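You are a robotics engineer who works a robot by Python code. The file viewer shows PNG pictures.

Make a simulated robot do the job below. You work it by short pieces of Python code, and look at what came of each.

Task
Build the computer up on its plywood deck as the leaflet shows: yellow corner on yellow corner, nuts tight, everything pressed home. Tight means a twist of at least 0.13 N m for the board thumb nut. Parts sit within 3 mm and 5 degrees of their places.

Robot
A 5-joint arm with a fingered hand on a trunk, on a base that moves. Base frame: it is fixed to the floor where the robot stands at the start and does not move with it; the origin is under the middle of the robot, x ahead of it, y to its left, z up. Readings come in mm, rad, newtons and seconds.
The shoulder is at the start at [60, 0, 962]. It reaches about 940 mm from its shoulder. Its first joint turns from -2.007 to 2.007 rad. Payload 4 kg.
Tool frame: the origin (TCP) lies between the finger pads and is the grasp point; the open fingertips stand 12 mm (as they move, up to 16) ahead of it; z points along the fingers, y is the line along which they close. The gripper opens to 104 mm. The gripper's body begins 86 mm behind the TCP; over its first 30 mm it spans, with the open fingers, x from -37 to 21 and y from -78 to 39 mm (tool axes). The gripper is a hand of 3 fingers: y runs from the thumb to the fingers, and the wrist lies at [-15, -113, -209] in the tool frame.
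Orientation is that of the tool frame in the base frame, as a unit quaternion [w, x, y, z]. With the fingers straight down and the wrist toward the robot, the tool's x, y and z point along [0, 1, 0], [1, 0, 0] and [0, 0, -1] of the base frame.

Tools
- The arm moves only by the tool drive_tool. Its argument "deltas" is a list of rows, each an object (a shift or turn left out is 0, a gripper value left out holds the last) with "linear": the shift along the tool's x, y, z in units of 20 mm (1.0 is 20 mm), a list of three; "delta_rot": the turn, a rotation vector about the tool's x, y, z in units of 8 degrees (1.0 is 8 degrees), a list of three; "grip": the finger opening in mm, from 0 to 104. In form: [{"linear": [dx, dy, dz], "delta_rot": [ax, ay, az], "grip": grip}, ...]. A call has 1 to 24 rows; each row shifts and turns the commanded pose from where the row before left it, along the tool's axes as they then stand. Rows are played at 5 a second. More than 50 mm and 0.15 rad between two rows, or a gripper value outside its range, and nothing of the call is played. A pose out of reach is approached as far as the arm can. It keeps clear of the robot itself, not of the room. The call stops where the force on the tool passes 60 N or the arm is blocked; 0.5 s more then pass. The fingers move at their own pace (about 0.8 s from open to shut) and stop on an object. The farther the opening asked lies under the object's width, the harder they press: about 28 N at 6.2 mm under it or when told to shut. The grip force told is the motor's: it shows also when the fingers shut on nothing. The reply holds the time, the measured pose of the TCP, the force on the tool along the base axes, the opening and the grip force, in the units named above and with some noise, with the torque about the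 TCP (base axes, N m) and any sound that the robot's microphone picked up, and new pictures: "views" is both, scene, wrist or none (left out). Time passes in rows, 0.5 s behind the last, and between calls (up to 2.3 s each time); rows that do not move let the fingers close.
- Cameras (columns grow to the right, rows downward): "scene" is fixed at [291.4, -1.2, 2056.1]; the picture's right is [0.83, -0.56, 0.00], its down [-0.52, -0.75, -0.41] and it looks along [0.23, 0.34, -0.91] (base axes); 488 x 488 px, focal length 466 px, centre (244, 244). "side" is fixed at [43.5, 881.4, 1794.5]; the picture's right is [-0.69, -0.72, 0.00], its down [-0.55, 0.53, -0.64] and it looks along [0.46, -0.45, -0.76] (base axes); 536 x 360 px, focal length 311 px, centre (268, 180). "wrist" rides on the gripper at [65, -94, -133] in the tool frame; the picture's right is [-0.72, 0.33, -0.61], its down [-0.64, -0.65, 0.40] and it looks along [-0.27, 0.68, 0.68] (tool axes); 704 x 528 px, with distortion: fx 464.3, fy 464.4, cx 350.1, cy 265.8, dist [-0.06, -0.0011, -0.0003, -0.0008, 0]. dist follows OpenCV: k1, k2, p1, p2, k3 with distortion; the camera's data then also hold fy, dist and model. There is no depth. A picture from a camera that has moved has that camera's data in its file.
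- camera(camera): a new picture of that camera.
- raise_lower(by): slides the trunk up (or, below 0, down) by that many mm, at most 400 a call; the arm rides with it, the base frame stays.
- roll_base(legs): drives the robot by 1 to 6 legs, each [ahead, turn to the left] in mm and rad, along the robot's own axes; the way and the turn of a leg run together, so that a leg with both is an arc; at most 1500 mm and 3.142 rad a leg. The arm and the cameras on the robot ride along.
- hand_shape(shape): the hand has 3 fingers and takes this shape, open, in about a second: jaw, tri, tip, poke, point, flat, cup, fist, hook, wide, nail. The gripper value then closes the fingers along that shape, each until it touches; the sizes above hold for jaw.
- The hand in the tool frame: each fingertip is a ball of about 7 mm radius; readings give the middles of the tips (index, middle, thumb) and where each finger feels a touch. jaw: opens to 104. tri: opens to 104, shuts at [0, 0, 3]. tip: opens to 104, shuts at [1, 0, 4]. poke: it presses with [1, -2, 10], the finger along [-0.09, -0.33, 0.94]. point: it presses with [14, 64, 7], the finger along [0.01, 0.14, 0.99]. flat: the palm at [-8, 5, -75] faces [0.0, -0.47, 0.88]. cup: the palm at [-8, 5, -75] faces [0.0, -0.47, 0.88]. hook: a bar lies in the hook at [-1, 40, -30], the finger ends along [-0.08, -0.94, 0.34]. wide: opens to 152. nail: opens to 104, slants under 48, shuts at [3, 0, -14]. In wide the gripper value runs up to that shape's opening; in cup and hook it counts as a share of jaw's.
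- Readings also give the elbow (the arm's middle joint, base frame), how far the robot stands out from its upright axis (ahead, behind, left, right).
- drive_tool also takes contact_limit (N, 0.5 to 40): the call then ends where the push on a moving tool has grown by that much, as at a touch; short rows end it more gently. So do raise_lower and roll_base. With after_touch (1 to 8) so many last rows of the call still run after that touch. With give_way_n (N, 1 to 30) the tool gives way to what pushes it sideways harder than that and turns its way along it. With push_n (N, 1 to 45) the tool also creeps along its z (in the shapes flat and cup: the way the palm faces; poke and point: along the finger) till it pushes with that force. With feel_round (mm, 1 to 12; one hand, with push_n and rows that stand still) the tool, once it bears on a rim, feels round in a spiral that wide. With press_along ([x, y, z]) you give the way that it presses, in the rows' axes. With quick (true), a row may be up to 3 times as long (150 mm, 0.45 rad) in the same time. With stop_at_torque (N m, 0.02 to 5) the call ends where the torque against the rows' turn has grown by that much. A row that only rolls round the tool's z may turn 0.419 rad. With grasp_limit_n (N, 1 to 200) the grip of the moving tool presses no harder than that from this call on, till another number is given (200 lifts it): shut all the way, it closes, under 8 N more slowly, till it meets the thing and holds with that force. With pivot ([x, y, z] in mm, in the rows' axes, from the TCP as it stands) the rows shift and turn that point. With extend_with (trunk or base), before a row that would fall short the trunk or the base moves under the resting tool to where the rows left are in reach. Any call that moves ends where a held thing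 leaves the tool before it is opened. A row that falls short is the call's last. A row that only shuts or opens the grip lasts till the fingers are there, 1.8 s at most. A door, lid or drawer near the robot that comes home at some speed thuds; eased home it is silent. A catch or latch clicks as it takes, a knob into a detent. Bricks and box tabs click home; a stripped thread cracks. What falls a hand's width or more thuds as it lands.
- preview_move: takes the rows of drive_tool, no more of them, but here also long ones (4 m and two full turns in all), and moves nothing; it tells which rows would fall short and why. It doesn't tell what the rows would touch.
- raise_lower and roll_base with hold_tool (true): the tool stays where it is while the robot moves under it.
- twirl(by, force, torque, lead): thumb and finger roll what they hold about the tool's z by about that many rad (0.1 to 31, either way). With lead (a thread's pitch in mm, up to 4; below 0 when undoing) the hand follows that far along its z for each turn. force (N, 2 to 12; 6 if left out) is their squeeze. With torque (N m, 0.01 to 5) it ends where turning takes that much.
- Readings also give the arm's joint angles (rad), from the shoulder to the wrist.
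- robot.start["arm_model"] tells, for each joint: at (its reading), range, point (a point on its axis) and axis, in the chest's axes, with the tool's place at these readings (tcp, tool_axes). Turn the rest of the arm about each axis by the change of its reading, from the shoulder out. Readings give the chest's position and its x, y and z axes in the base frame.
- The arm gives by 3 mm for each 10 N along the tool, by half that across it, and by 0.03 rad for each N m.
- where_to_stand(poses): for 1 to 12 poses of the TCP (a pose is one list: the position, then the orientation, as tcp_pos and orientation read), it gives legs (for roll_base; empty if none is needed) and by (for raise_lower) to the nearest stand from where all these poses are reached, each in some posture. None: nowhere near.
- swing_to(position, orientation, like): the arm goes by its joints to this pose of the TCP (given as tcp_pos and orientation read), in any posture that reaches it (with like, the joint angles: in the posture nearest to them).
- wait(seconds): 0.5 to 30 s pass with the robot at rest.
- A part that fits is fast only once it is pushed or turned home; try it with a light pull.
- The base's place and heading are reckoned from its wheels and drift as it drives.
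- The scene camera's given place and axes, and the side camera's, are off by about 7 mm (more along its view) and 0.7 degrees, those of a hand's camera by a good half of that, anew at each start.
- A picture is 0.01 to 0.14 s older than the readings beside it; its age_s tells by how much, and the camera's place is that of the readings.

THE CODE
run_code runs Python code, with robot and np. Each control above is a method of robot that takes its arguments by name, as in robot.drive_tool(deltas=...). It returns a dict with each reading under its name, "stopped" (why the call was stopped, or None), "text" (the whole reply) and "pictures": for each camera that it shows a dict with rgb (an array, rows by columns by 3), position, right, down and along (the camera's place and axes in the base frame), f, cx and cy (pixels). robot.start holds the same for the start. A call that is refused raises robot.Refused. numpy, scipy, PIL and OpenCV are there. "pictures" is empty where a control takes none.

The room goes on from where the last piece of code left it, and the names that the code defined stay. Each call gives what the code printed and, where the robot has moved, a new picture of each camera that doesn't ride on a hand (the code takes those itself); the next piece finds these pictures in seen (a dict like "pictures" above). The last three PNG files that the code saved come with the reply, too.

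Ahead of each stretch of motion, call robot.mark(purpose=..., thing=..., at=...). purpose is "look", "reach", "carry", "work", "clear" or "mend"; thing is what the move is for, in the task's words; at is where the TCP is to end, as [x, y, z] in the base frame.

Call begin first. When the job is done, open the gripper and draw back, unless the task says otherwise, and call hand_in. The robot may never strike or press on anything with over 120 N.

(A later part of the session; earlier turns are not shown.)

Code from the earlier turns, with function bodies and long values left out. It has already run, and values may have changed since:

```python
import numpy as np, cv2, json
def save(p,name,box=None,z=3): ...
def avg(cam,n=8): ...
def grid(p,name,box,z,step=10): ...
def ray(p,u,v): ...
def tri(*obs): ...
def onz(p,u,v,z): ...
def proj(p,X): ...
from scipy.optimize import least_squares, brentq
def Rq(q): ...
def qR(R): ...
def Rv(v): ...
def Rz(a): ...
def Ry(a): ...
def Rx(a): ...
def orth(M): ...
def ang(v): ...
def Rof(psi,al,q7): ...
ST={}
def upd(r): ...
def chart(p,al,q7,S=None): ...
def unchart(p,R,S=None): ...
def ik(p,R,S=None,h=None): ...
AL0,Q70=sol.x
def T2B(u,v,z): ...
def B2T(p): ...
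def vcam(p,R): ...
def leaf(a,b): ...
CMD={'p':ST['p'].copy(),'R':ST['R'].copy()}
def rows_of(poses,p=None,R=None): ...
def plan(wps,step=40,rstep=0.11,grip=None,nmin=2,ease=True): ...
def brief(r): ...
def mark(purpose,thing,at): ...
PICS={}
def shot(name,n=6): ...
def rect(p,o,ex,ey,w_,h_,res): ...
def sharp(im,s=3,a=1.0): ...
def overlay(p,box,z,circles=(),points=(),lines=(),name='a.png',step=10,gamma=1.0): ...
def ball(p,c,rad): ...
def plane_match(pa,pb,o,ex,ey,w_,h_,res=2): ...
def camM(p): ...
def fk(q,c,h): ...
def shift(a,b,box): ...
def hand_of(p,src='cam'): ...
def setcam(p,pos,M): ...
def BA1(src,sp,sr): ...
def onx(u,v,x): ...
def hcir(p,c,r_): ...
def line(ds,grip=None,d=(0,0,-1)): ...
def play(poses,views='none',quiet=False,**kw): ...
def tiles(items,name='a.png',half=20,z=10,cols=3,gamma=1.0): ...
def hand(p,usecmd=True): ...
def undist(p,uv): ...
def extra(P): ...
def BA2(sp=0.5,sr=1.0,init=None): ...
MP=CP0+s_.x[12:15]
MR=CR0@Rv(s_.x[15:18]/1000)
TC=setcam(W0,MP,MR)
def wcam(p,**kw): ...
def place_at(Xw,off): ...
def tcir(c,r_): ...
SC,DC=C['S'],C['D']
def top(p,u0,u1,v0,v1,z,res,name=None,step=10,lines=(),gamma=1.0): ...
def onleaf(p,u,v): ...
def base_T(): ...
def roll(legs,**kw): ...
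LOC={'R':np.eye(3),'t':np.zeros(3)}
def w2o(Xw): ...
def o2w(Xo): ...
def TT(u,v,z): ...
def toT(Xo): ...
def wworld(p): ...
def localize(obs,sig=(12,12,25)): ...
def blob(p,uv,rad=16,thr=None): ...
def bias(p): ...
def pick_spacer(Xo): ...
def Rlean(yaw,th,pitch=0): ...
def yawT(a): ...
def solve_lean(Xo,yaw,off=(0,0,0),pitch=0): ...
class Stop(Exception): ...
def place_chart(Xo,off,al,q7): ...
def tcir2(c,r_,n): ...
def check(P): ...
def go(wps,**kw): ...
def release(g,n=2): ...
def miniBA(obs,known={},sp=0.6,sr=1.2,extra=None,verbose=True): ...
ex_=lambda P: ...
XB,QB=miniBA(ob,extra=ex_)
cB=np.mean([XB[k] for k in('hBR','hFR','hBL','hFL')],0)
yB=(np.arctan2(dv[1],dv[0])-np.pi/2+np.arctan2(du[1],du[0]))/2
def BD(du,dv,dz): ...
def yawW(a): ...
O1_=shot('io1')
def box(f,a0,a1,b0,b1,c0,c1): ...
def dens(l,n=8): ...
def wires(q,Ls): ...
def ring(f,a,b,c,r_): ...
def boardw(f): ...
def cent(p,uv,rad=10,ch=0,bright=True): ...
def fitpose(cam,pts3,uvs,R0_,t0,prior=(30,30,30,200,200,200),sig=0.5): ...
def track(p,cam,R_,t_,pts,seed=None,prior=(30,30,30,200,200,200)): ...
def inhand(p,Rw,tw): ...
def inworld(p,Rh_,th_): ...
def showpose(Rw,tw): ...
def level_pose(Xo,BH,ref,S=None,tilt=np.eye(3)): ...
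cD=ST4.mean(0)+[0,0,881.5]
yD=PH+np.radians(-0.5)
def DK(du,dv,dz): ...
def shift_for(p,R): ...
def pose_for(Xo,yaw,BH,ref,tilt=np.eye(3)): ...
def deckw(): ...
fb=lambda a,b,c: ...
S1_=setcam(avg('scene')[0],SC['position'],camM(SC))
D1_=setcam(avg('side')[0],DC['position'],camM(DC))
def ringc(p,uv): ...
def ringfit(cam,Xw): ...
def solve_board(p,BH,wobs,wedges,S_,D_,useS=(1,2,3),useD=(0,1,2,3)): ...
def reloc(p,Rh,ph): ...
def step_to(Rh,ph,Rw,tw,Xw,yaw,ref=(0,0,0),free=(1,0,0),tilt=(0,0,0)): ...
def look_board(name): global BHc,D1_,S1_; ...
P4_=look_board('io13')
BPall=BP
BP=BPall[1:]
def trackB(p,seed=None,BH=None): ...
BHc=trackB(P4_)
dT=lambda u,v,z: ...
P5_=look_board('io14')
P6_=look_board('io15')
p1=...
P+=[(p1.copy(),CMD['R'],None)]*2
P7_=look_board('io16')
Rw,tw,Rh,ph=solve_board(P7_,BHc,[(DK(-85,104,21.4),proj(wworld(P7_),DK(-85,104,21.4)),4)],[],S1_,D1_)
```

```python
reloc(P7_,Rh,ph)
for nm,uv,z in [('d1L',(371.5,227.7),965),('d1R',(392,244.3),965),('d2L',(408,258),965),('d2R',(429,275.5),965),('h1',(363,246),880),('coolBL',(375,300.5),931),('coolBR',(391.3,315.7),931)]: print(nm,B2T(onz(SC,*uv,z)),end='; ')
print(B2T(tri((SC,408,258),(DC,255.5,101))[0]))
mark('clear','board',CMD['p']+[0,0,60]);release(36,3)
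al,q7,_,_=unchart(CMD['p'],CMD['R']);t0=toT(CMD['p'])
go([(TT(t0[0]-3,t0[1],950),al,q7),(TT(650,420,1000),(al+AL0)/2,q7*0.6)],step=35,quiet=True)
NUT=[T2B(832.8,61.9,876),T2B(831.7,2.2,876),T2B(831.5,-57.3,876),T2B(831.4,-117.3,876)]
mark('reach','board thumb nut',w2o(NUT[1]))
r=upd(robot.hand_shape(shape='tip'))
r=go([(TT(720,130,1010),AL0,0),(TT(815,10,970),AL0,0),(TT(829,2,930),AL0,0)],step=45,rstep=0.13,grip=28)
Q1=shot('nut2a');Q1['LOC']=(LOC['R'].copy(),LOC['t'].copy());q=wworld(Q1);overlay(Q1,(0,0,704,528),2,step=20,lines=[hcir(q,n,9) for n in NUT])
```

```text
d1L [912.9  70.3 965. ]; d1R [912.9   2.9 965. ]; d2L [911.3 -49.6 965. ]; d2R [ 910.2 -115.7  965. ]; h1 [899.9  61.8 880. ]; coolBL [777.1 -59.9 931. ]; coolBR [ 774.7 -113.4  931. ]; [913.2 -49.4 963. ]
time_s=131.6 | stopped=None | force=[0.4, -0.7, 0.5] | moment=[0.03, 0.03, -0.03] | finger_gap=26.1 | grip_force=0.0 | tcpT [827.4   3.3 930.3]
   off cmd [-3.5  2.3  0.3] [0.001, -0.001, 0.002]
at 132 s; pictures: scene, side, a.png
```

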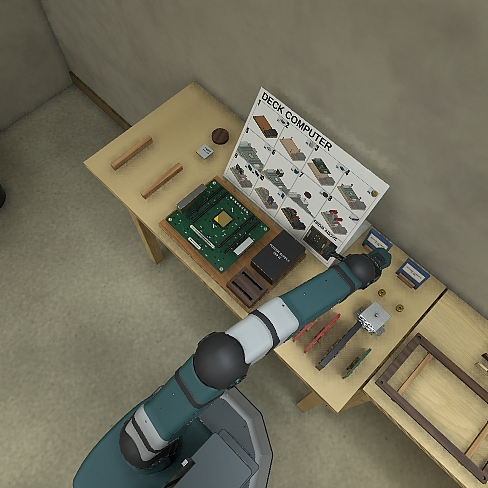

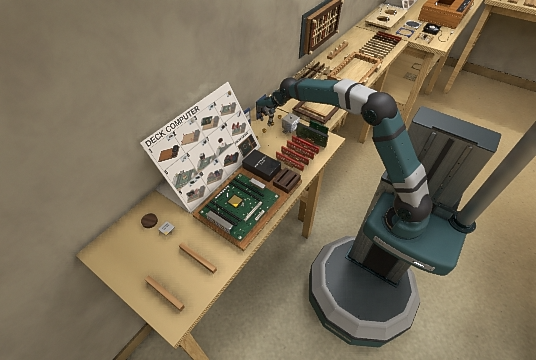

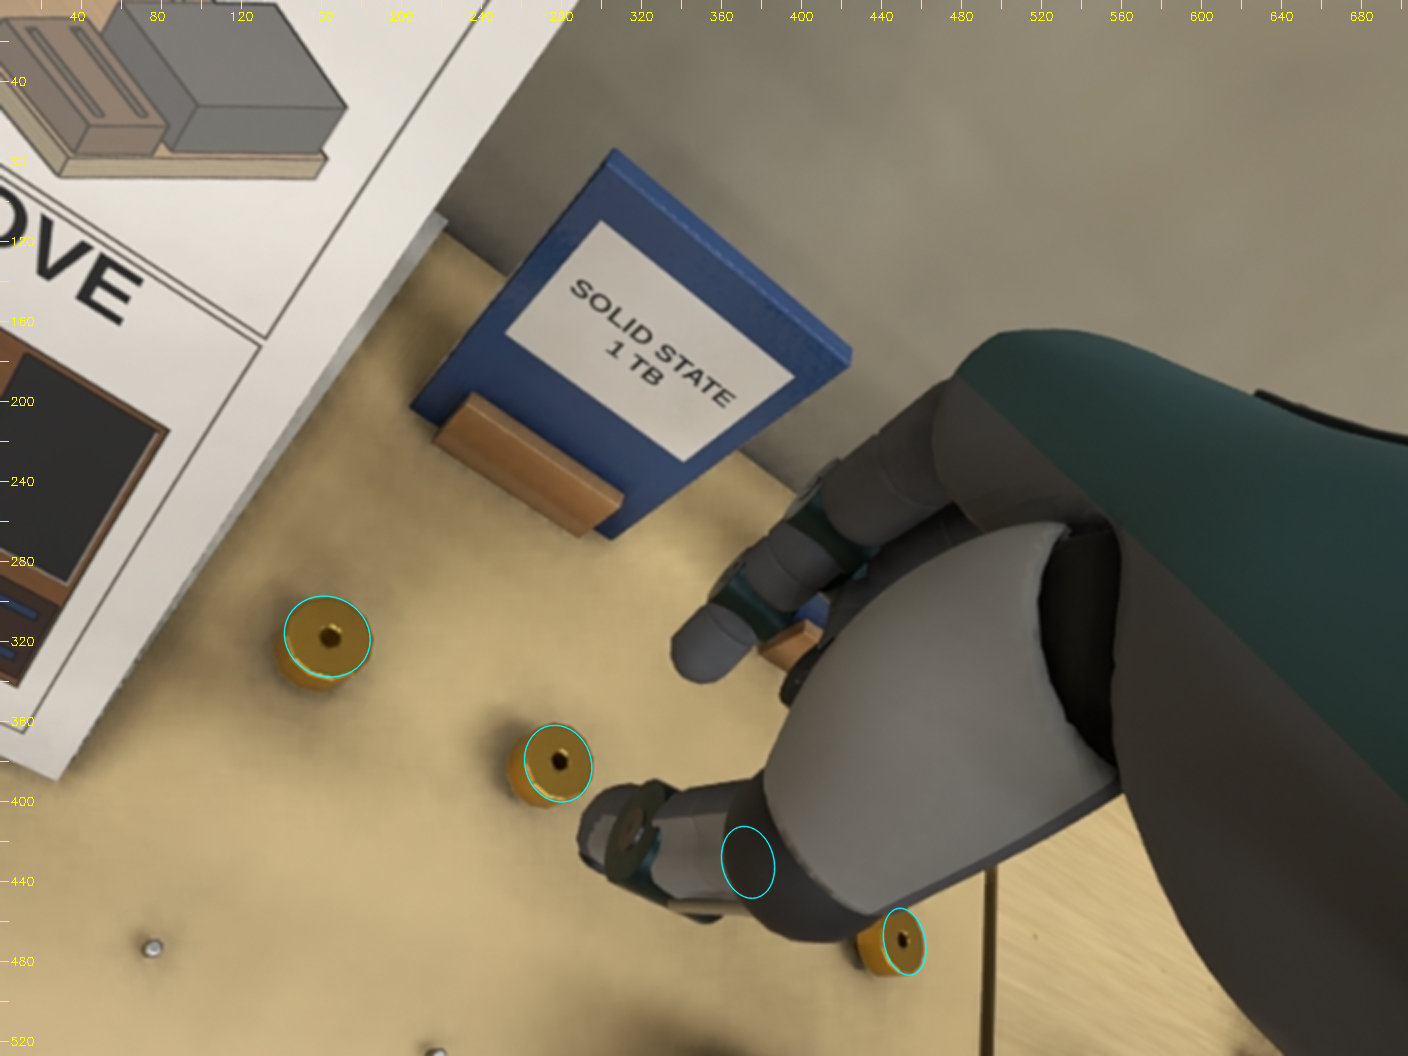

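```python
def sync(p,f=0.7): CMD['p']=CMD['p']+f*bias(p)
def nutc(p,uv,z):
    "centre of the nut's head top from its outline (yellow blob)"
    x0,y0=int(uv[0])-36,int(uv[1])-36;im=p['rgb'][y0:y0+73,x0:x0+73].astype(np.float32);return im
print(bias(Q1));sync(Q1,0.8)
tiles([(Q1,(279,380.5),[hcir(wcam(Q1),onz(wcam(Q1),279,380.7,876)-[0,0,d],9) for d in(0,10)]),(Q1,(164,318),[hcir(wcam(Q1),onz(wcam(Q1),164.3,318,876)-[0,0,d],9) for d in(0,10)])],half=32,z=8,cols=2)
n=onz(wcam(Q1),279,380.7,876);print(toT(n))
t=place_at(n,[0.6,-0.5,0])*[1,1,0]
go([(t+[0,0,900],AL0,0),(t+[0,0,875],AL0,0)],step=16,grip=27)
Q2=shot('nut2b');overlay(Q2,(280,290,400,430),7,name='b.png',lines=[tcir([0.6,-0.5,-1],9),tcir([0.6,-0.5,9],9)],gamma=0.8);print(hand(Q2)[0],bias(Q2))
```

```text
[-4.2  1.7 -0.7]
[831.9   2.2 876. ]
time_s=133.0 | stopped=None | force=[-0.9, -0.2, 0.2] | moment=[0.01, -0.02, -0.03] | finger_gap=26.1 | grip_force=0.1 | tcpT [834.6   0.7 874.9]
   off cmd [ 0.7  0.9 -0.1] [-0.0, -0.003, 0.002]
[819.1 153.7 874.7] [-0.7  0.6 -0.4]
at 133 s; pictures: scene, side, a.png, b.png
```

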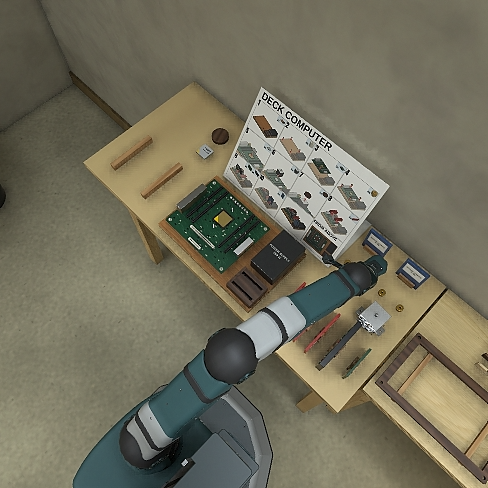

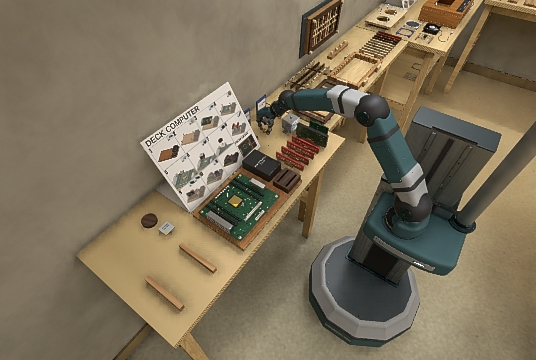

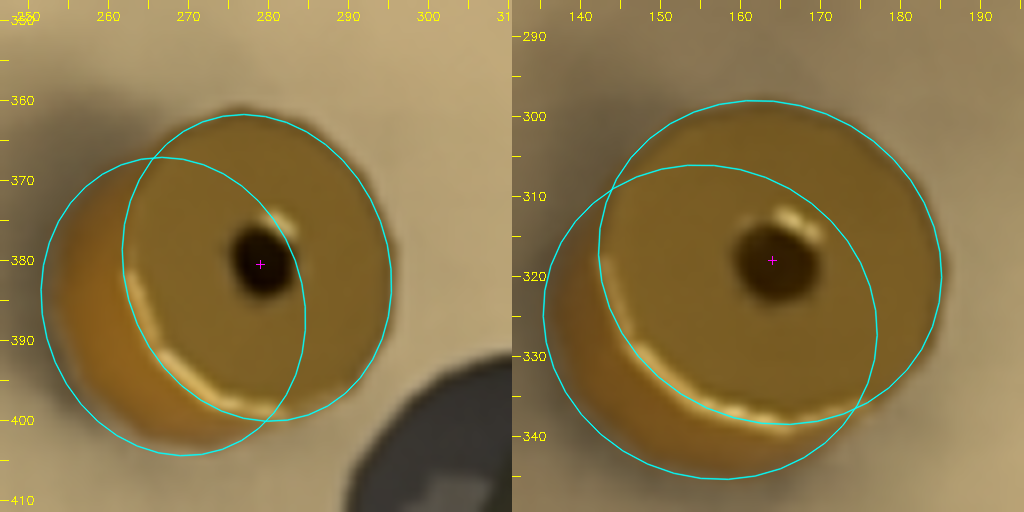

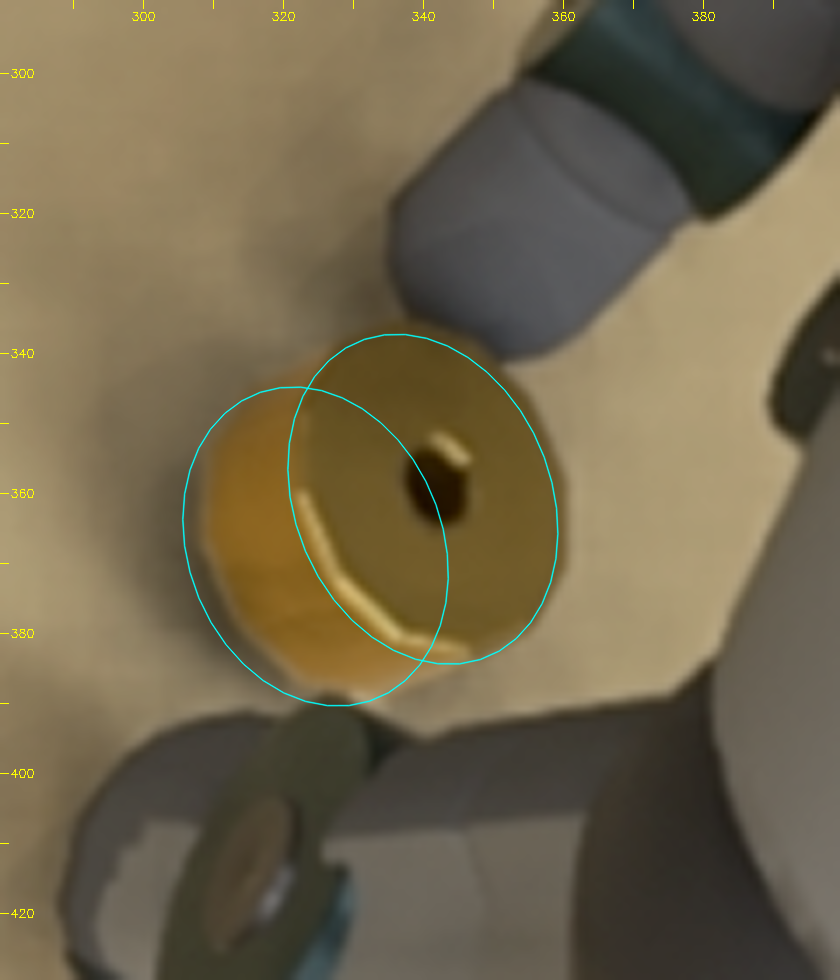

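```python
r=play([(CMD['p'].copy(),CMD['R'],0)]*3,grasp_limit_n=8);zpick=hand(Q2)[0][2]
cD=cD+T2B(0.7,0.2,0)
off=np.array([0.6,0,zpick-860]);tgt=place_at(w2o(DK(-85,-104,42)),off)
mark('carry','board thumb nut',tgt-[0,0,20])
t0=toT(CMD['p'])
r=go([(TT(t0[0],t0[1],915),AL0,0),(TT(790,30,965),AL0,0),(TT(660,190,965),AL0,0),(tgt,AL0,0)],step=40)
Q3=shot('nFRa');Q3['LOC']=(LOC['R'].copy(),LOC['t'].copy());q=wworld(Q3);print(bias(Q3))
overlay(Q3,(260,320,380,410),10,lines=[tcir([0.6,0,-1],9),tcir([0.6,0,8],9),hcir(q,DK(-85,-104,21.4),2),hcir(q,DK(-85,-104,13.6),5.5)],gamma=0.8,step=5)
overlay(Q3,(0,0,704,528),2,step=20,name='b.png')
```

```text
time_s=134.9 | stopped=None | force=[2.1, 0.7, -0.2] | moment=[0.01, -0.06, 0.0] | finger_gap=12.3 | grip_force=7.7 | tcpT [834.9   0.6 874.8]
   > mean force: [0.85, -0.15, 0.02]
   > touch: [[1.7, 9.2, 3.8], -, [-0.3, -8.3, 3.2]]
   off cmd [ 1.   0.9 -0.2] [-0.0, -0.003, 0.002]
time_s=138.2 | stopped=None | force=[0.3, -0.4, -1.1] | moment=[-0.01, 0.02, 0.01] | finger_gap=12.2 | grip_force=8.1 | tcpT [574.  289.9 937.9]
   > touch: [[0.8, 9.0, 4.2], -, [0.7, -8.3, 3.0]]
   off cmd [-0.5  1.1 -0.3] [0.001, -0.003, 0.006]
[-1.5  1.1 -1.4]
at 138 s; pictures: scene, side, a.png, b.png
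```

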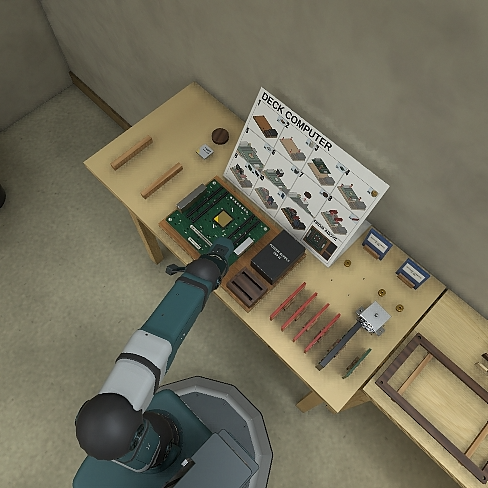

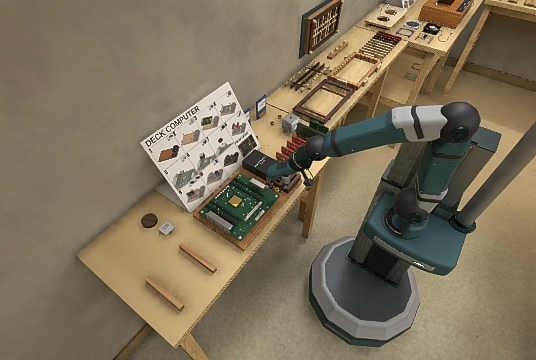

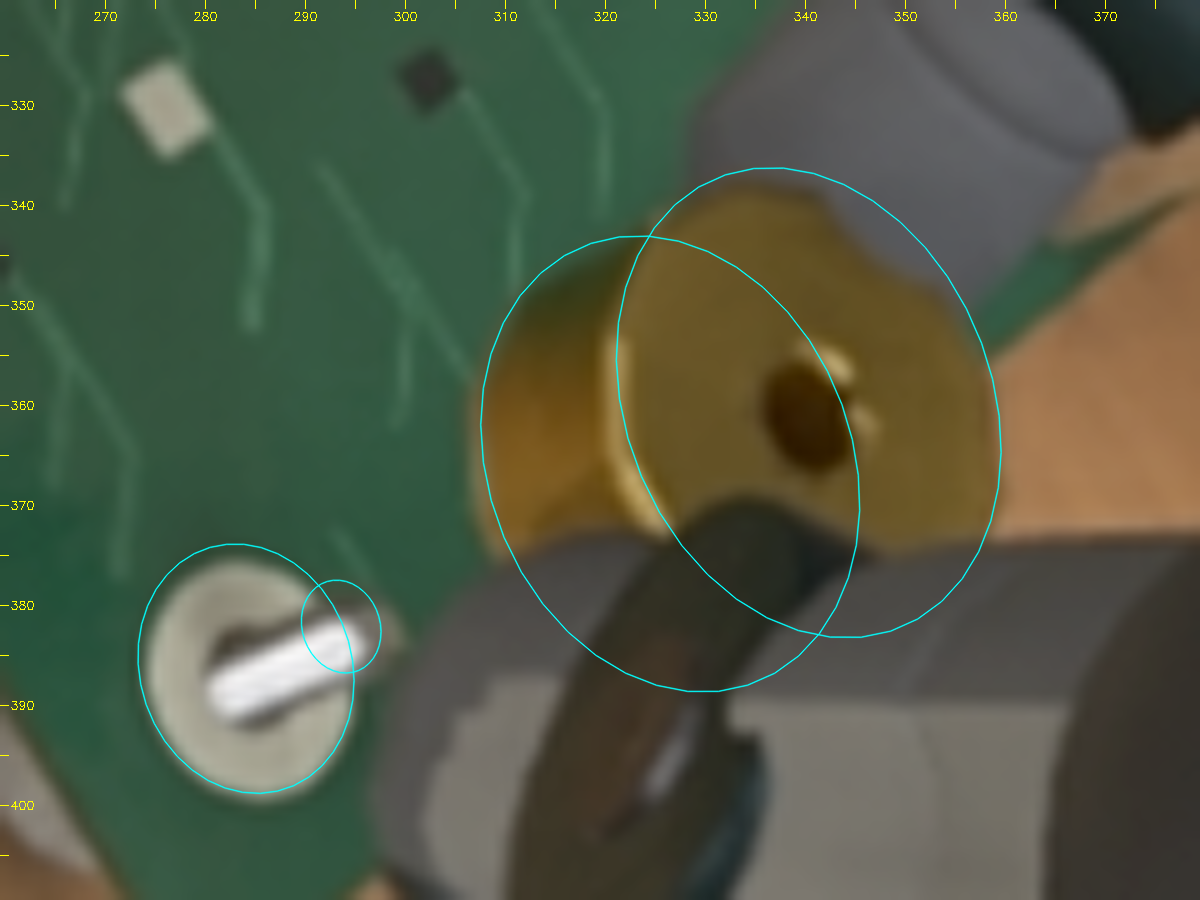

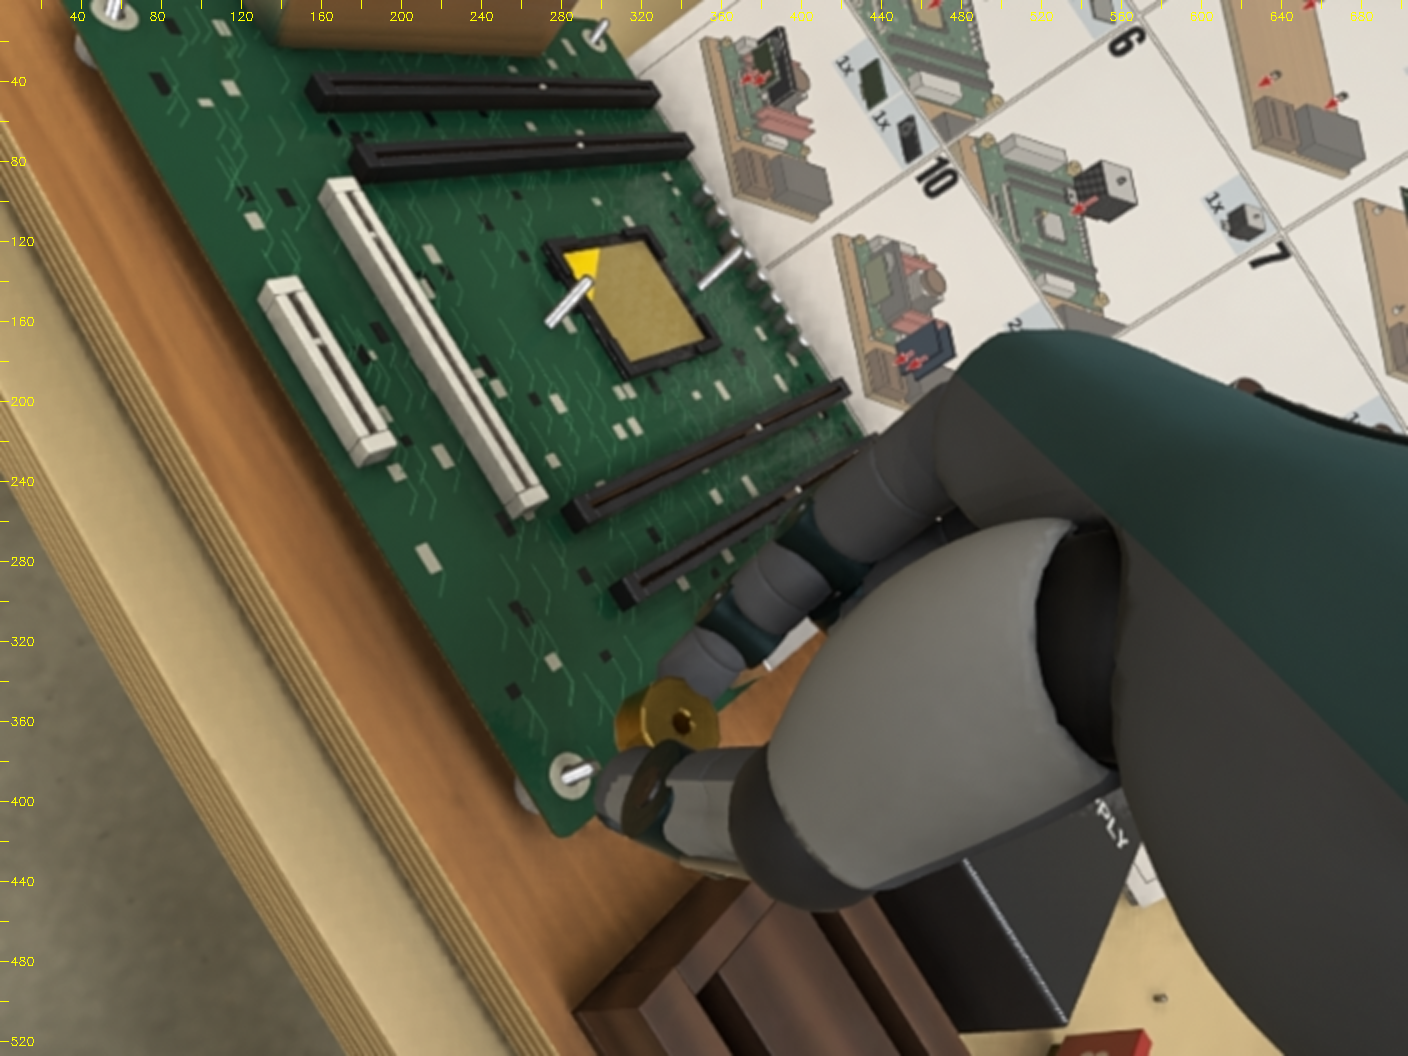

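```python
q=wcam(Q3);a=onz(q,294.8,383.3,902.9);b=onz(q,284.7,387.5,895.1);print(toT(a),toT(b))
off=onz(TC,339.8,361.3,-1.2)*[1,1,0]+[0,0,14.7];print(off)
hp,hR=hand(Q3);dd=(a*0.7+b*0.3)-(hp+hR@off);print(dd)
go([(CMD['p']+dd*[1,1,0]-[0,0,hp[2]-925],AL0,0)],step=10,quiet=True)
Q4=shot('nFRb');hz=hand(Q4)[0][2]
overlay(Q4,(270,330,370,410),8,lines=[tcir(off*[1,1,0]+[0,0,hz-895.1],5.5),tcir(off*[1,1,0]+[0,0,-1.2],9)],gamma=0.8,step=5)
r=play(line([1.5,1,1,1,1,1,1,1,1,1,1,1,1]),contact_limit=2.5)
Q5=shot('nFRc');print(hand(Q5)[0]);overlay(Q5,(270,330,370,410),8,lines=[tcir(off*[1,1,0]+[0,0,hand(Q5)[0][2]-895.1],5.5),tcir(off*[1,1,0]+[0,0,-1.2],9)],gamma=0.8,step=5,name='b.png')
```

```text
[571.4 288.9 902.9] [571.  289.1 895.1]
[ 0.8 -1.1 14.7]
[  2.2  -0.9 -22. ]
time_s=141.3 | stopped=stopped in row 9: the force on the tool changed by as much as was asked; the commanded pose now lies on the row's line, as far along as the tool got | force=[-0.2, 1.1, 0.4] | moment=[0.0, -0.03, 0.0] | finger_gap=12.2 | grip_force=8.0 | tcpT [576.9 288.8 919. ]
   > touch: [[0.9, 9.3, 3.5], -, [0.6, -9.2, 2.2]]
   > stopped in row 9: the force on the tool changed by as much as was asked; the commanded pose now lies on the row's line, as far along as the tool got
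   off cmd [0.3 1.5 0. ] [0.001, -0.003, -0.0]
[513.4 389.1 918.4]
at 141 s; pictures: scene, side, a.png, b.png
```

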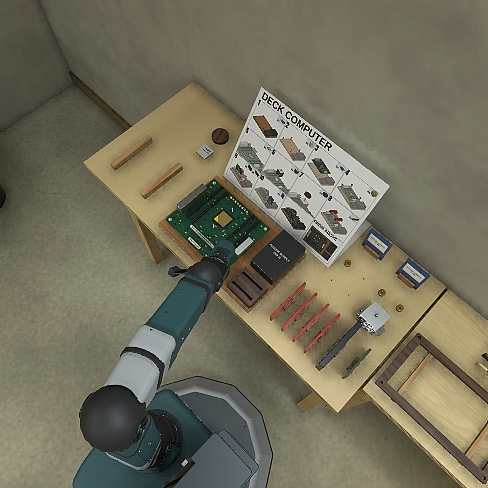

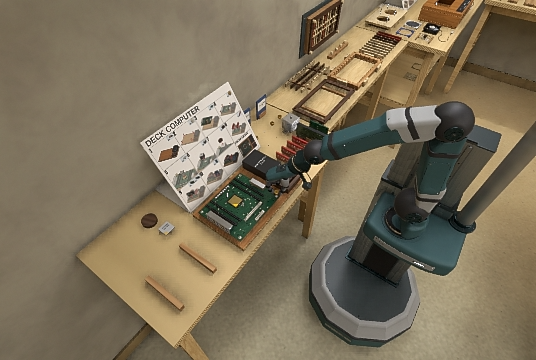

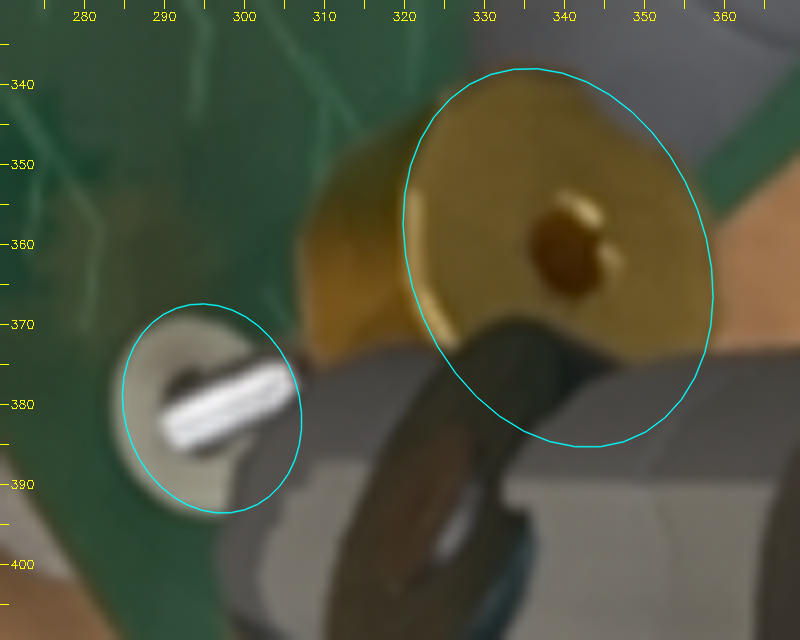

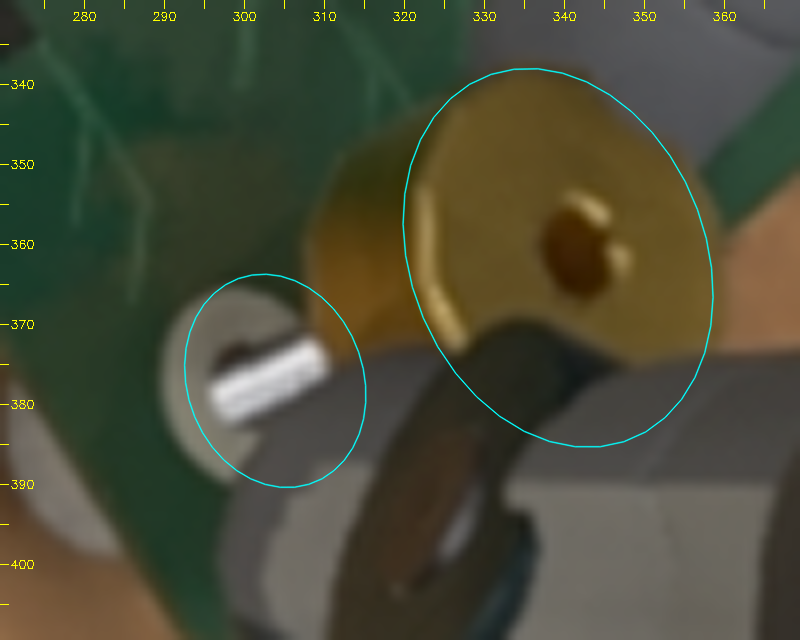

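```python
def blobs(p,amin=12):
    im=p['rgb'].astype(np.float32);Z=3;R_=cv2.resize(im[...,0],None,fx=Z,fy=Z,interpolation=cv2.INTER_CUBIC)
    bg=cv2.resize(cv2.morphologyEx(cv2.GaussianBlur(im[...,0],(0,0),0.8),cv2.MORPH_OPEN,cv2.getStructuringElement(cv2.MORPH_ELLIPSE,(29,29))),None,fx=Z,fy=Z)
    pk=cv2.dilate(R_,np.ones((15,15),np.uint8));m=((R_-bg)>0.5*(pk-bg))&((pk-bg)>45)
    n,lab,st,ce=cv2.connectedComponentsWithStats(m.astype(np.uint8));out=[]
    for i in range(1,n):
        x,y,w_,h_,a=st[i]
        if a<amin*Z*Z or a>700*Z*Z or x<3 or y<3 or x+w_>704*Z-3 or y+h_>528*Z-3: continue
        uv=(ce[i]+0.5)/Z-0.5;xi,yi=int(uv[0]),int(uv[1]);c=im[yi,xi]
        if c[2]<0.7*c[0] or bg[int(ce[i][1]),int(ce[i][0])]>75: continue
        out.append((uv[0],uv[1],a/Z/Z))
    return np.array(out)
def in_frame(cam,Rb_,tb_): return setcam(cam,(cam['position']-tb_)@Rb_,Rb_.T@camM(cam))
BV={k:in_frame(QB[k],Rz(yB),cB) for k in('sFLa','sp2a','sp1a','sBLa','tipopen','st1')}
BV['io1']=in_frame(wworld(O1_),Rz(yB),cB)
for k in('nFRa','nFRb','nFRc'):
    PICS[k]['LOC']=(LOC['R'].copy(),LOC['t'].copy());BV[k]=in_frame(wworld(PICS[k]),Rz(yD),DK(0,0,13.6))
det=[]
for k,c in BV.items():
    for u,v,a in blobs(c):
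        Y=onz(c,u,v,0);A_=a*abs(np.cross(onz(c,u+1,v,0)-Y,onz(c,u,v+1,0)-Y)[2])
        if abs(Y[0])<95 and abs(Y[1])<114 and 5<A_<45: det.append((k,u,v,Y[0],Y[1],A_))
cl=[]
for d in det:
    for c in cl:
        if np.hypot(c[0][3]-d[3],c[0][4]-d[4])<2.0 and 0.7<c[0][5]/d[5]<1.45 and all(e[0]!=d[0] for e in c): c.append(d);break
    else: cl.append([d])
cl=[c for c in cl if len({e[0][:3] if e[0][0]=='n' else e[0] for e in c}-{'tipopen'})>=2 or (c[0][0][0]=='n' and len(c)==3)]
print(len(det),len(cl))
holes={'sFLa':[((85,-104),(267.8,174.3)),((-85,-104),(128.2,371.2)),((85,104),(21.3,107.4))],'sp2a':[((85,-104),(293.3,281.5))],'sp1a':[((85,104),(73.8,162))],'sBLa':[((85,-104),(161,227.5))],'tipopen':[((85,-104),(188.7,186.7))],'st1':[((-85,104),(306,217)),((-85,-104),(345.3,512.3)),((85,-104),(503.8,473.5))],'io1':[((-85,104),(105.3,184.8))],'nFRa':[((-85,-104),(284.7,387.5))]}
ks=list(BV);C0=np.array([[np.mean([e[3] for e in c]),np.mean([e[4] for e in c])] for c in cl])
O_={k:([j for j,c in enumerate(cl) for e in c if e[0]==k],np.array([e[1:3] for c in cl for e in c if e[0]==k]).reshape(-1,2)) for k in ks}
def camx(k,x): return setcam(BV[k],BV[k]['position']+x[:3],Rv(x[3:]/1000)@camM(BV[k]))
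def f(x):
    Y=np.c_[C0+x[6*len(ks):].reshape(-1,2),np.zeros(len(C0))];r=[]
    for i,k in enumerate(ks):
        c=camx(k,x[6*i:6*i+6]);r+=[x[6*i:6*i+6]/[1.5,1.5,1.2,2,2,4]]
        if len(O_[k][0]): r.append(((proj(c,Y[O_[k][0]])-O_[k][1])/0.25).ravel())
        for h,uv in holes.get(k,[]): r.append((proj(c,[*h,0])-uv)/0.3)
    return np.hstack(r)
s=least_squares(f,np.zeros(6*len(ks)+C0.size),loss='cauchy');CH=np.c_[C0+s.x[6*len(ks):].reshape(-1,2),np.zeros(len(C0))]
BVr={k:camx(k,s.x[6*i:6*i+6]) for i,k in enumerate(ks)};err=np.zeros(len(CH))
for i,k in enumerate(ks):
    e=np.linalg.norm((proj(BVr[k],CH[O_[k][0]])-O_[k][1]).reshape(-1,2),axis=1) if len(O_[k][0]) else np.zeros(0);err[O_[k][0]]=np.maximum(err[O_[k][0]],e);print(k,len(e),np.median(e).round(2) if len(e) else '',s.x[6*i:6*i+6])
CHA=np.array([np.median([e[5] for e in c]) for c in cl])[err<0.9];CH=CH[err<0.9];print(len(CH));print(np.c_[CH[:,:2],CHA].round(1).tolist())
```

```text
215 37
sFLa 22 0.09 [ 0.4 -0.2  0.2  0.1  1.3  0.8]
sp2a 15 0.03 [ 0.3 -0.2 -0.1  0.3  0.5  0.7]
sp1a 6 0.09 [ 0.3  0.1 -0.6 -0.2 -0.1  2.7]
sBLa 5 0.06 [ 0.2 -0.1 -0.3 -0.1 -0.   0.9]
tipopen 5 0.09 [ 0.1 -0.5 -0.1  0.2 -0.2  1.7]
st1 9 0.19 [ 0.  -0.1  0.1  0.7  0.   0.3]
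io1 7 0.1 [ 0.6  0.4 -0.9  0.3  0.7  0.2]
nFRa 30 0.05 [ 0.1  0.5  0.  -0.  -0.   0.1]
nFRb 29 0.05 [ 0.9  0.3 -0.2  0.6 -0.1 -0.8]
nFRc 26 0.06 [0.4 0.3 0.6 0.8 0.2 0.4]
34
[[68.4, 99.8, 22.7], [81.3, -35.3, 16.8], [73.1, -22.5, 17.6], [33.9, 36.4, 9.2], [83.1, -90.8, 14.9], [36.8, -36.3, 22.9], [24.3, -34.7, 8.2], [-2.9, -26.1, 28.7], [6.8, -65.2, 15.0], [-7.0, -36.6, 17.8], [-13.4, -36.5, 14.3], [-28.0, -23.0, 18.4], [-2.7, -81.6, 13.4], [-43.3, -14.1, 16.8], [-40.3, -37.0, 12.0], [-23.7, -81.4, 12.0], [-69.2, -26.1, 19.7], [-86.8, -46.8, 22.5], [-72.8, -80.8, 12.3], [76.4, 43.2, 10.9], [76.3, 36.8, 8.6], [42.5, -84.8, 12.1], [67.9, 60.6, 7.2], [-59.5, 100.4, 16.8], [-66.7, 81.1, 15.0], [-80.4, 42.5, 15.1], [-82.3, -26.0, 12.2], [-75.3, 76.8, 7.2], [54.4, 91.9, 12.2], [25.9, 66.1, 10.0], [42.8, 27.8, 13.8], [-38.4, 26.7, 18.8], [22.8, -67.2, 23.2], [-56.3, -47.5, 5.5]]
at 141 s; pictures: none, as the robot has not moved
```

```python
ZB=13.6
def locate(p,gate=9,verbose=True,setloc=False,prior=(5,5,1.5,2.5,2.5,8)):
    "hand pose in the board's frame from the white chips"
    p.setdefault('LOC',(LOC['R'].copy(),LOC['t'].copy()))
    c0=in_frame(wworld(p),Rz(yD),DK(0,0,ZB));B_=blobs(p,5)[:,:2]
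    cx=lambda x:setcam(c0,c0['position']+x[:3],Rv(x[3:]/1000)@camM(c0))
    d=CH-c0['position'];vis=(d@c0['along'])>0.7*np.linalg.norm(d,axis=1);Pw=CH[vis]
    # vote for the shift on the board's plane
    Y=np.array([onz(c0,*b,0) for b in B_])[:,:2];D_=(Pw[None,:,:2]-Y[:,None]).reshape(-1,2);D_=D_[np.linalg.norm(D_,axis=1)<gate]
    sc=(np.linalg.norm(D_[:,None]-D_[None],axis=2)<1.5).sum(1);x=np.r_[D_[np.argmax(sc)],0,0,0,0]
    for g in(6,2.5,1.2):
        uv=proj(cx(x),Pw);dd=np.linalg.norm(uv[:,None]-B_[None],axis=2);j=dd.argmin(1);ok=dd.min(1)<g
        s=least_squares(lambda x:np.r_[((proj(cx(x),Pw[ok])-B_[j[ok]])/0.2).ravel(),x/np.array(prior)],x,loss='cauchy');x=s.x
    c=cx(x);Rh=camM(c)@MR.T;ph=c['position']-Rh@MP;p['bcam']=c;p['bR']=Rh;p['bp']=ph
    if verbose: print('  located with',int(ok.sum()),'chips, rms',round(s.fun[:-6].std()*0.2,2),'shift',x,'hand',ph)
    if setloc: reloc(p,Rz(yD)@Rh,DK(0,0,ZB)+Rz(yD)@ph)
    return ph,Rh
for p in(Q3,Q4,Q5): locate(p)
print('stud',onz(Q3['bcam'],294.8,383.3,7.8),onz(Q3['bcam'],283.3,388.7,-0.5))
print('nut top',Q5['bp']+Q5['bR']@onz(TC,341.3,361,-1.9),'bottom z',Q5['bp'][2]-14.0)
```

```text
located with 31 chips, rms 0.05 shift [ 0.1  0.5  0.  -0.1  0.1  0.1] hand [ -85.5 -103.1   42.2]
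  located with 30 chips, rms 0.05 shift [ 0.9  0.3 -0.2  0.6 -0.1 -0.9] hand [ -82.6 -104.5   29.2]
  located with 29 chips, rms 0.06 shift [0.4 0.2 0.6 1.  0.2 0.5] hand [ -82.4 -104.8   23.8]
stud [ -84.7 -104.2    7.8] [ -85.6 -104.1   -0.5]
nut top [ -83.6 -104.7   25.7] bottom z 9.820113415969132
at 141 s; pictures: none, as the robot has not moved
```

```python
dB=lambda du,dv,dz:LOC['R']@Rz(yD)@np.array([du,dv,dz],float)
P=line([0.5,0.5],d=dB(-1.5,0.65,0));p1=P[-1][0].copy();P.append((p1.copy(),CMD['R'],None))
for s in [0.6]*8: p1=p1-[0,0,s];P.append((p1.copy(),CMD['R'],None))
r=play(P,contact_limit=2.5)
Q6=shot('nFRd');locate(Q6)
overlay(Q6,(270,330,370,410),8,lines=[tcir(off*[1,1,0]+[0,0,-1.2],9)],gamma=0.8,step=5)
```

```text
time_s=143.8 | stopped=None | force=[0.1, -0.3, 0.1] | moment=[0.0, 0.02, 0.0] | finger_gap=11.9 | grip_force=7.5 | tcpT [573.6 288.  914.5]
   > touch: [[0.6, 8.5, 4.0], -, [-0.5, -9.0, 3.0]]
   off cmd [-1.2 -0.3  0.3] [0.004, -0.002, 0.001]
  located with 29 chips, rms 0.16 shift [ 0.1  0.6  0.4 -0.1 -0.1 -0.6] hand [ -84.9 -104.1   19.2]
at 144 s; pictures: scene, side, a.png
```

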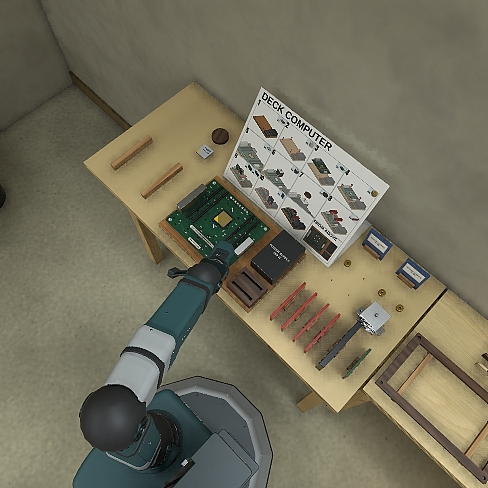

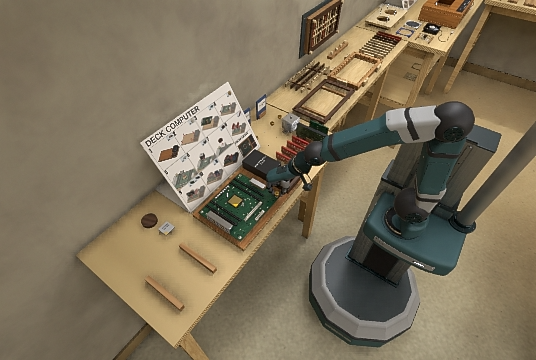

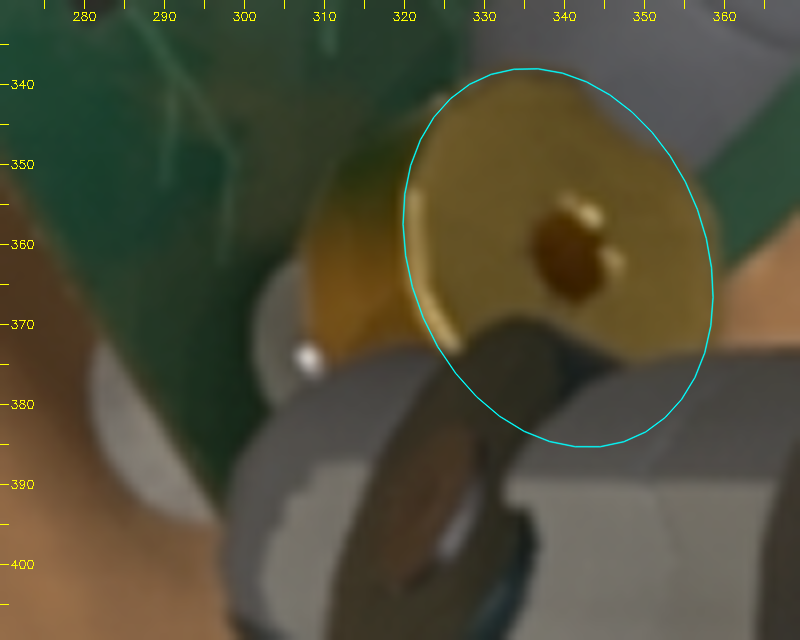

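```python
r=play(line([0.6]*10),contact_limit=2.5)
Q7=shot('nFRe');locate(Q7)
overlay(Q7,(270,330,370,410),8,lines=[tcir(off*[1,1,0]+[0,0,-1.2],9)],gamma=0.8,step=5)
```

```text
time_s=145.5 | stopped=stopped in row 6: the force on the tool changed by as much as was asked; the commanded pose now lies on the row's line, as far along as the tool got | force=[-0.9, -0.2, 0.8] | moment=[0.03, -0.01, 0.03] | finger_gap=10.4 | grip_force=8.1 | tcpT [573.7 289.2 913. ]
   > touch: [[0.9, 8.7, 4.6], -, [-0.2, -8.4, 2.5]]
   > stopped in row 6: the force on the tool changed by as much as was asked; the commanded pose now lies on the row's line, as far along as the tool got
   off cmd [-1.3  0.9  0. ] [0.004, -0.002, 0.001]
  located with 27 chips, rms 0.11 shift [0.4 0.4 0.4 0.7 0.1 0.2] hand [ -84.9 -104.1   17.3]
at 146 s; pictures: scene, side, a.png
```

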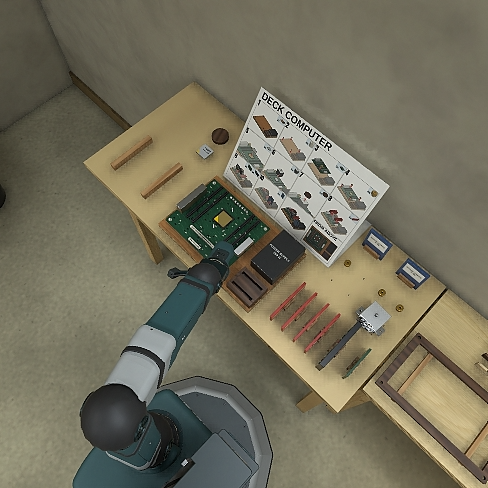

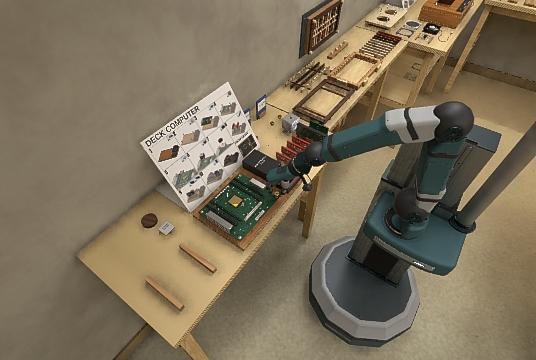

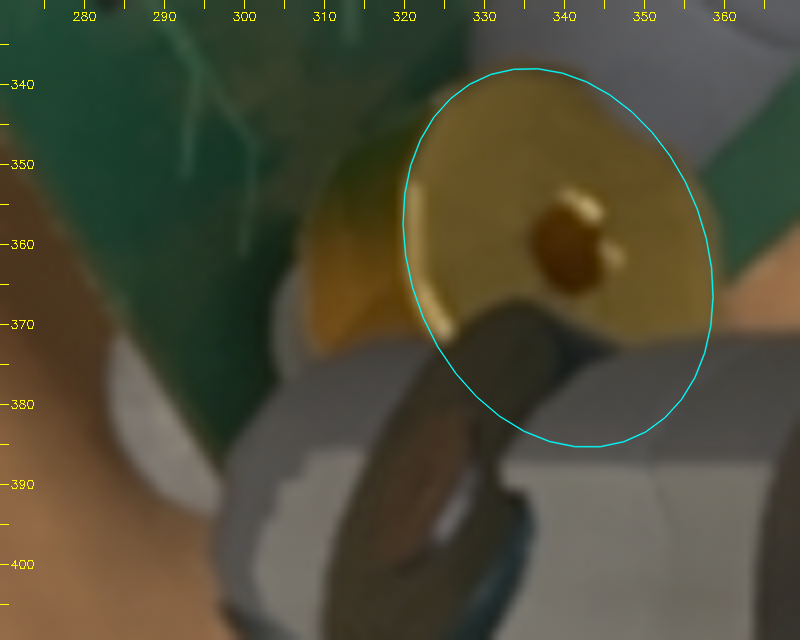

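```python
def after(r):
    upd(r);brief(r);CMD['p'],CMD['R']=ST['p'].copy(),ST['R'].copy();return r
def nut_z(p,stud,uv):
    o_,d=ray(p['bcam'],*uv);t=((np.array(stud)-o_[:2])@d[:2])/(d[:2]@d[:2]);Y=o_+t*d;return Y
def hole_uv(p,uv=(341,361)): return cent(p,uv,10,ch=1,bright=False)
print(hole_uv(Q7),nut_z(Q7,(-85,-104.1),hole_uv(Q7)))
mark('work','board thumb nut',CMD['p']-[0,0,2.6])
Rkeep=CMD['R'].copy()
r=after(robot.twirl(by=6.28,force=6,torque=0.17,lead=1.0));print(r['fingertips'])
Q8=shot('nFRf');locate(Q8);print(hole_uv(Q8),nut_z(Q8,(-85,-104.1),hole_uv(Q8)))
overlay(Q8,(270,310,390,420),8,gamma=0.8,step=5)
```

```text
(340.19676633202386, 361.17566928561035) [ -85.  -104.1   17.3]
time_s=164.1 | stopped=None | force=[0.6, -0.1, 0.5] | moment=[0.02, -0.02, 0.01] | finger_gap=18.9 | grip_force=0.0 | tcpT [573.9 289.  910.9]
   > fingers rolled: 6.301
   > strokes: 9
[[4.4, 17.8, 4.3], [-8.7, -2.7, -50.6], [-3.0, -18.7, 4.2]]
  located with 25 chips, rms 0.08 shift [0.3 0.8 0.8 0.5 0.7 0.2] hand [ -84.6 -104.    16.1]
(340.2828014184397, 361.6423950546291) [ -85.  -104.1   16.3]
at 164 s; pictures: scene, side, a.png
```

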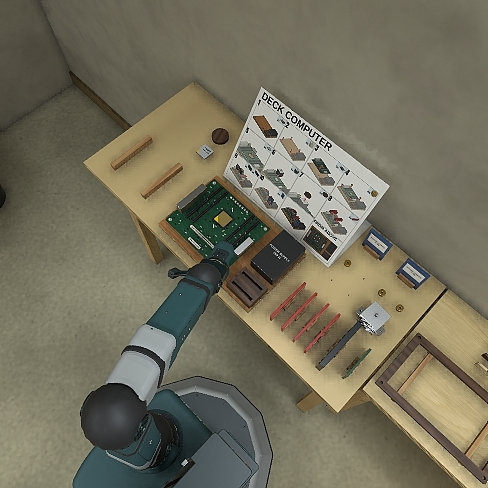

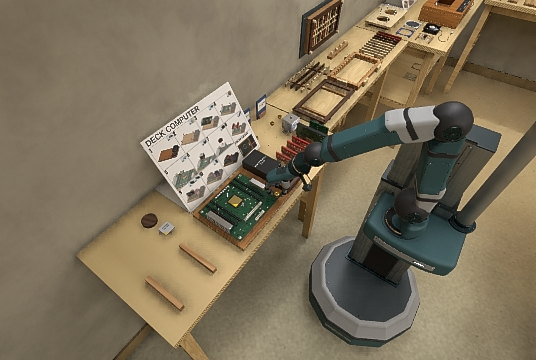

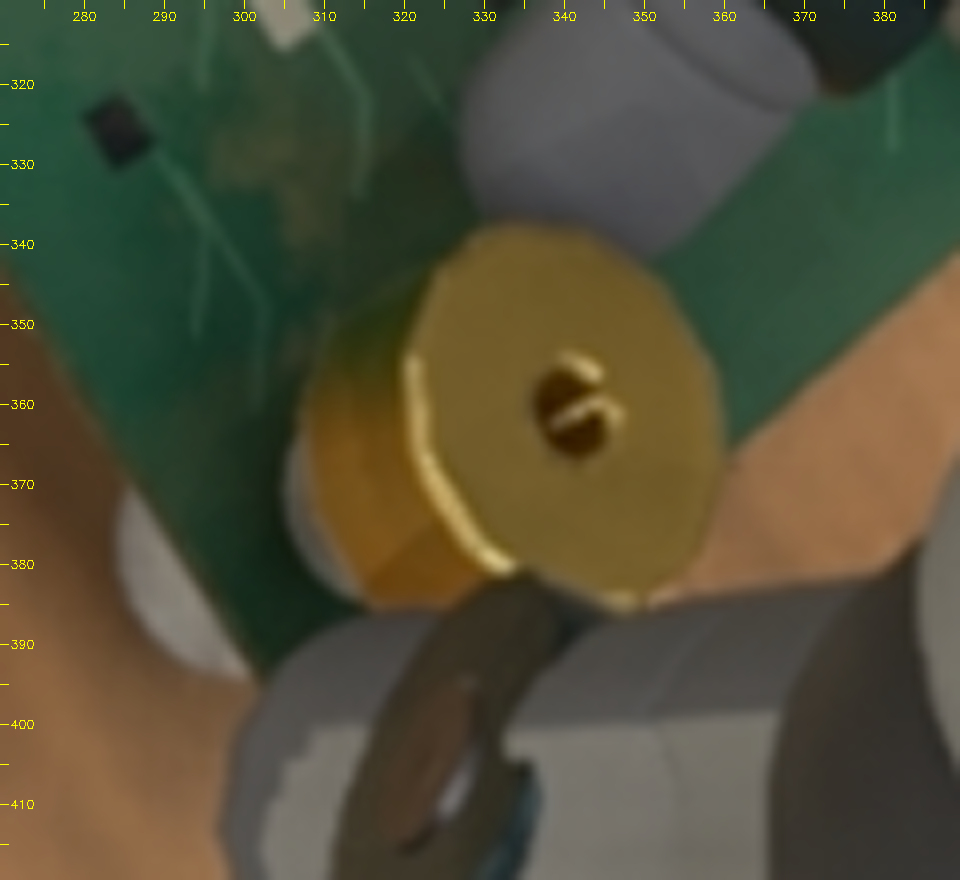

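```python
r=after(robot.twirl(by=18,force=8,torque=0.17,lead=1.0));print(r['fingertips'])
Q9=shot('nFRg');locate(Q9);print(hole_uv(Q9),nut_z(Q9,(-85,-104.1),hole_uv(Q9)))
overlay(Q9,(270,310,390,420),8,gamma=0.8,step=5)
```

```text
time_s=207.2 | stopped=the wrist has no room to roll | force=[0.4, -1.2, 4.8] | moment=[0.11, -0.14, -0.02] | finger_gap=1.0 | grip_force=8.9 | tcpT [575.8 289.2 907.9]
   > mean force: [1.13, 0.42, 4.29]
   > touch: [[0.7, 8.5, 4.5], -, [-2.1, -9.9, 2.9]]
   > fingers rolled: 13.788
   > strokes: 18
   > stopped: the wrist has no room to roll
[[1.3, 8.9, 4.8], [-7.8, -2.2, -58.5], [-3.6, -11.7, 3.1]]
  located with 27 chips, rms 0.1 shift [-0.6 -0.   0.8 -1.2  0.5 -2.7] hand [ -84.1 -103.9   13.3]
(341.84459122632103, 366.5417912927883) [ -85.4 -105.7   13.9]
at 207 s; pictures: scene, side, a.png
```

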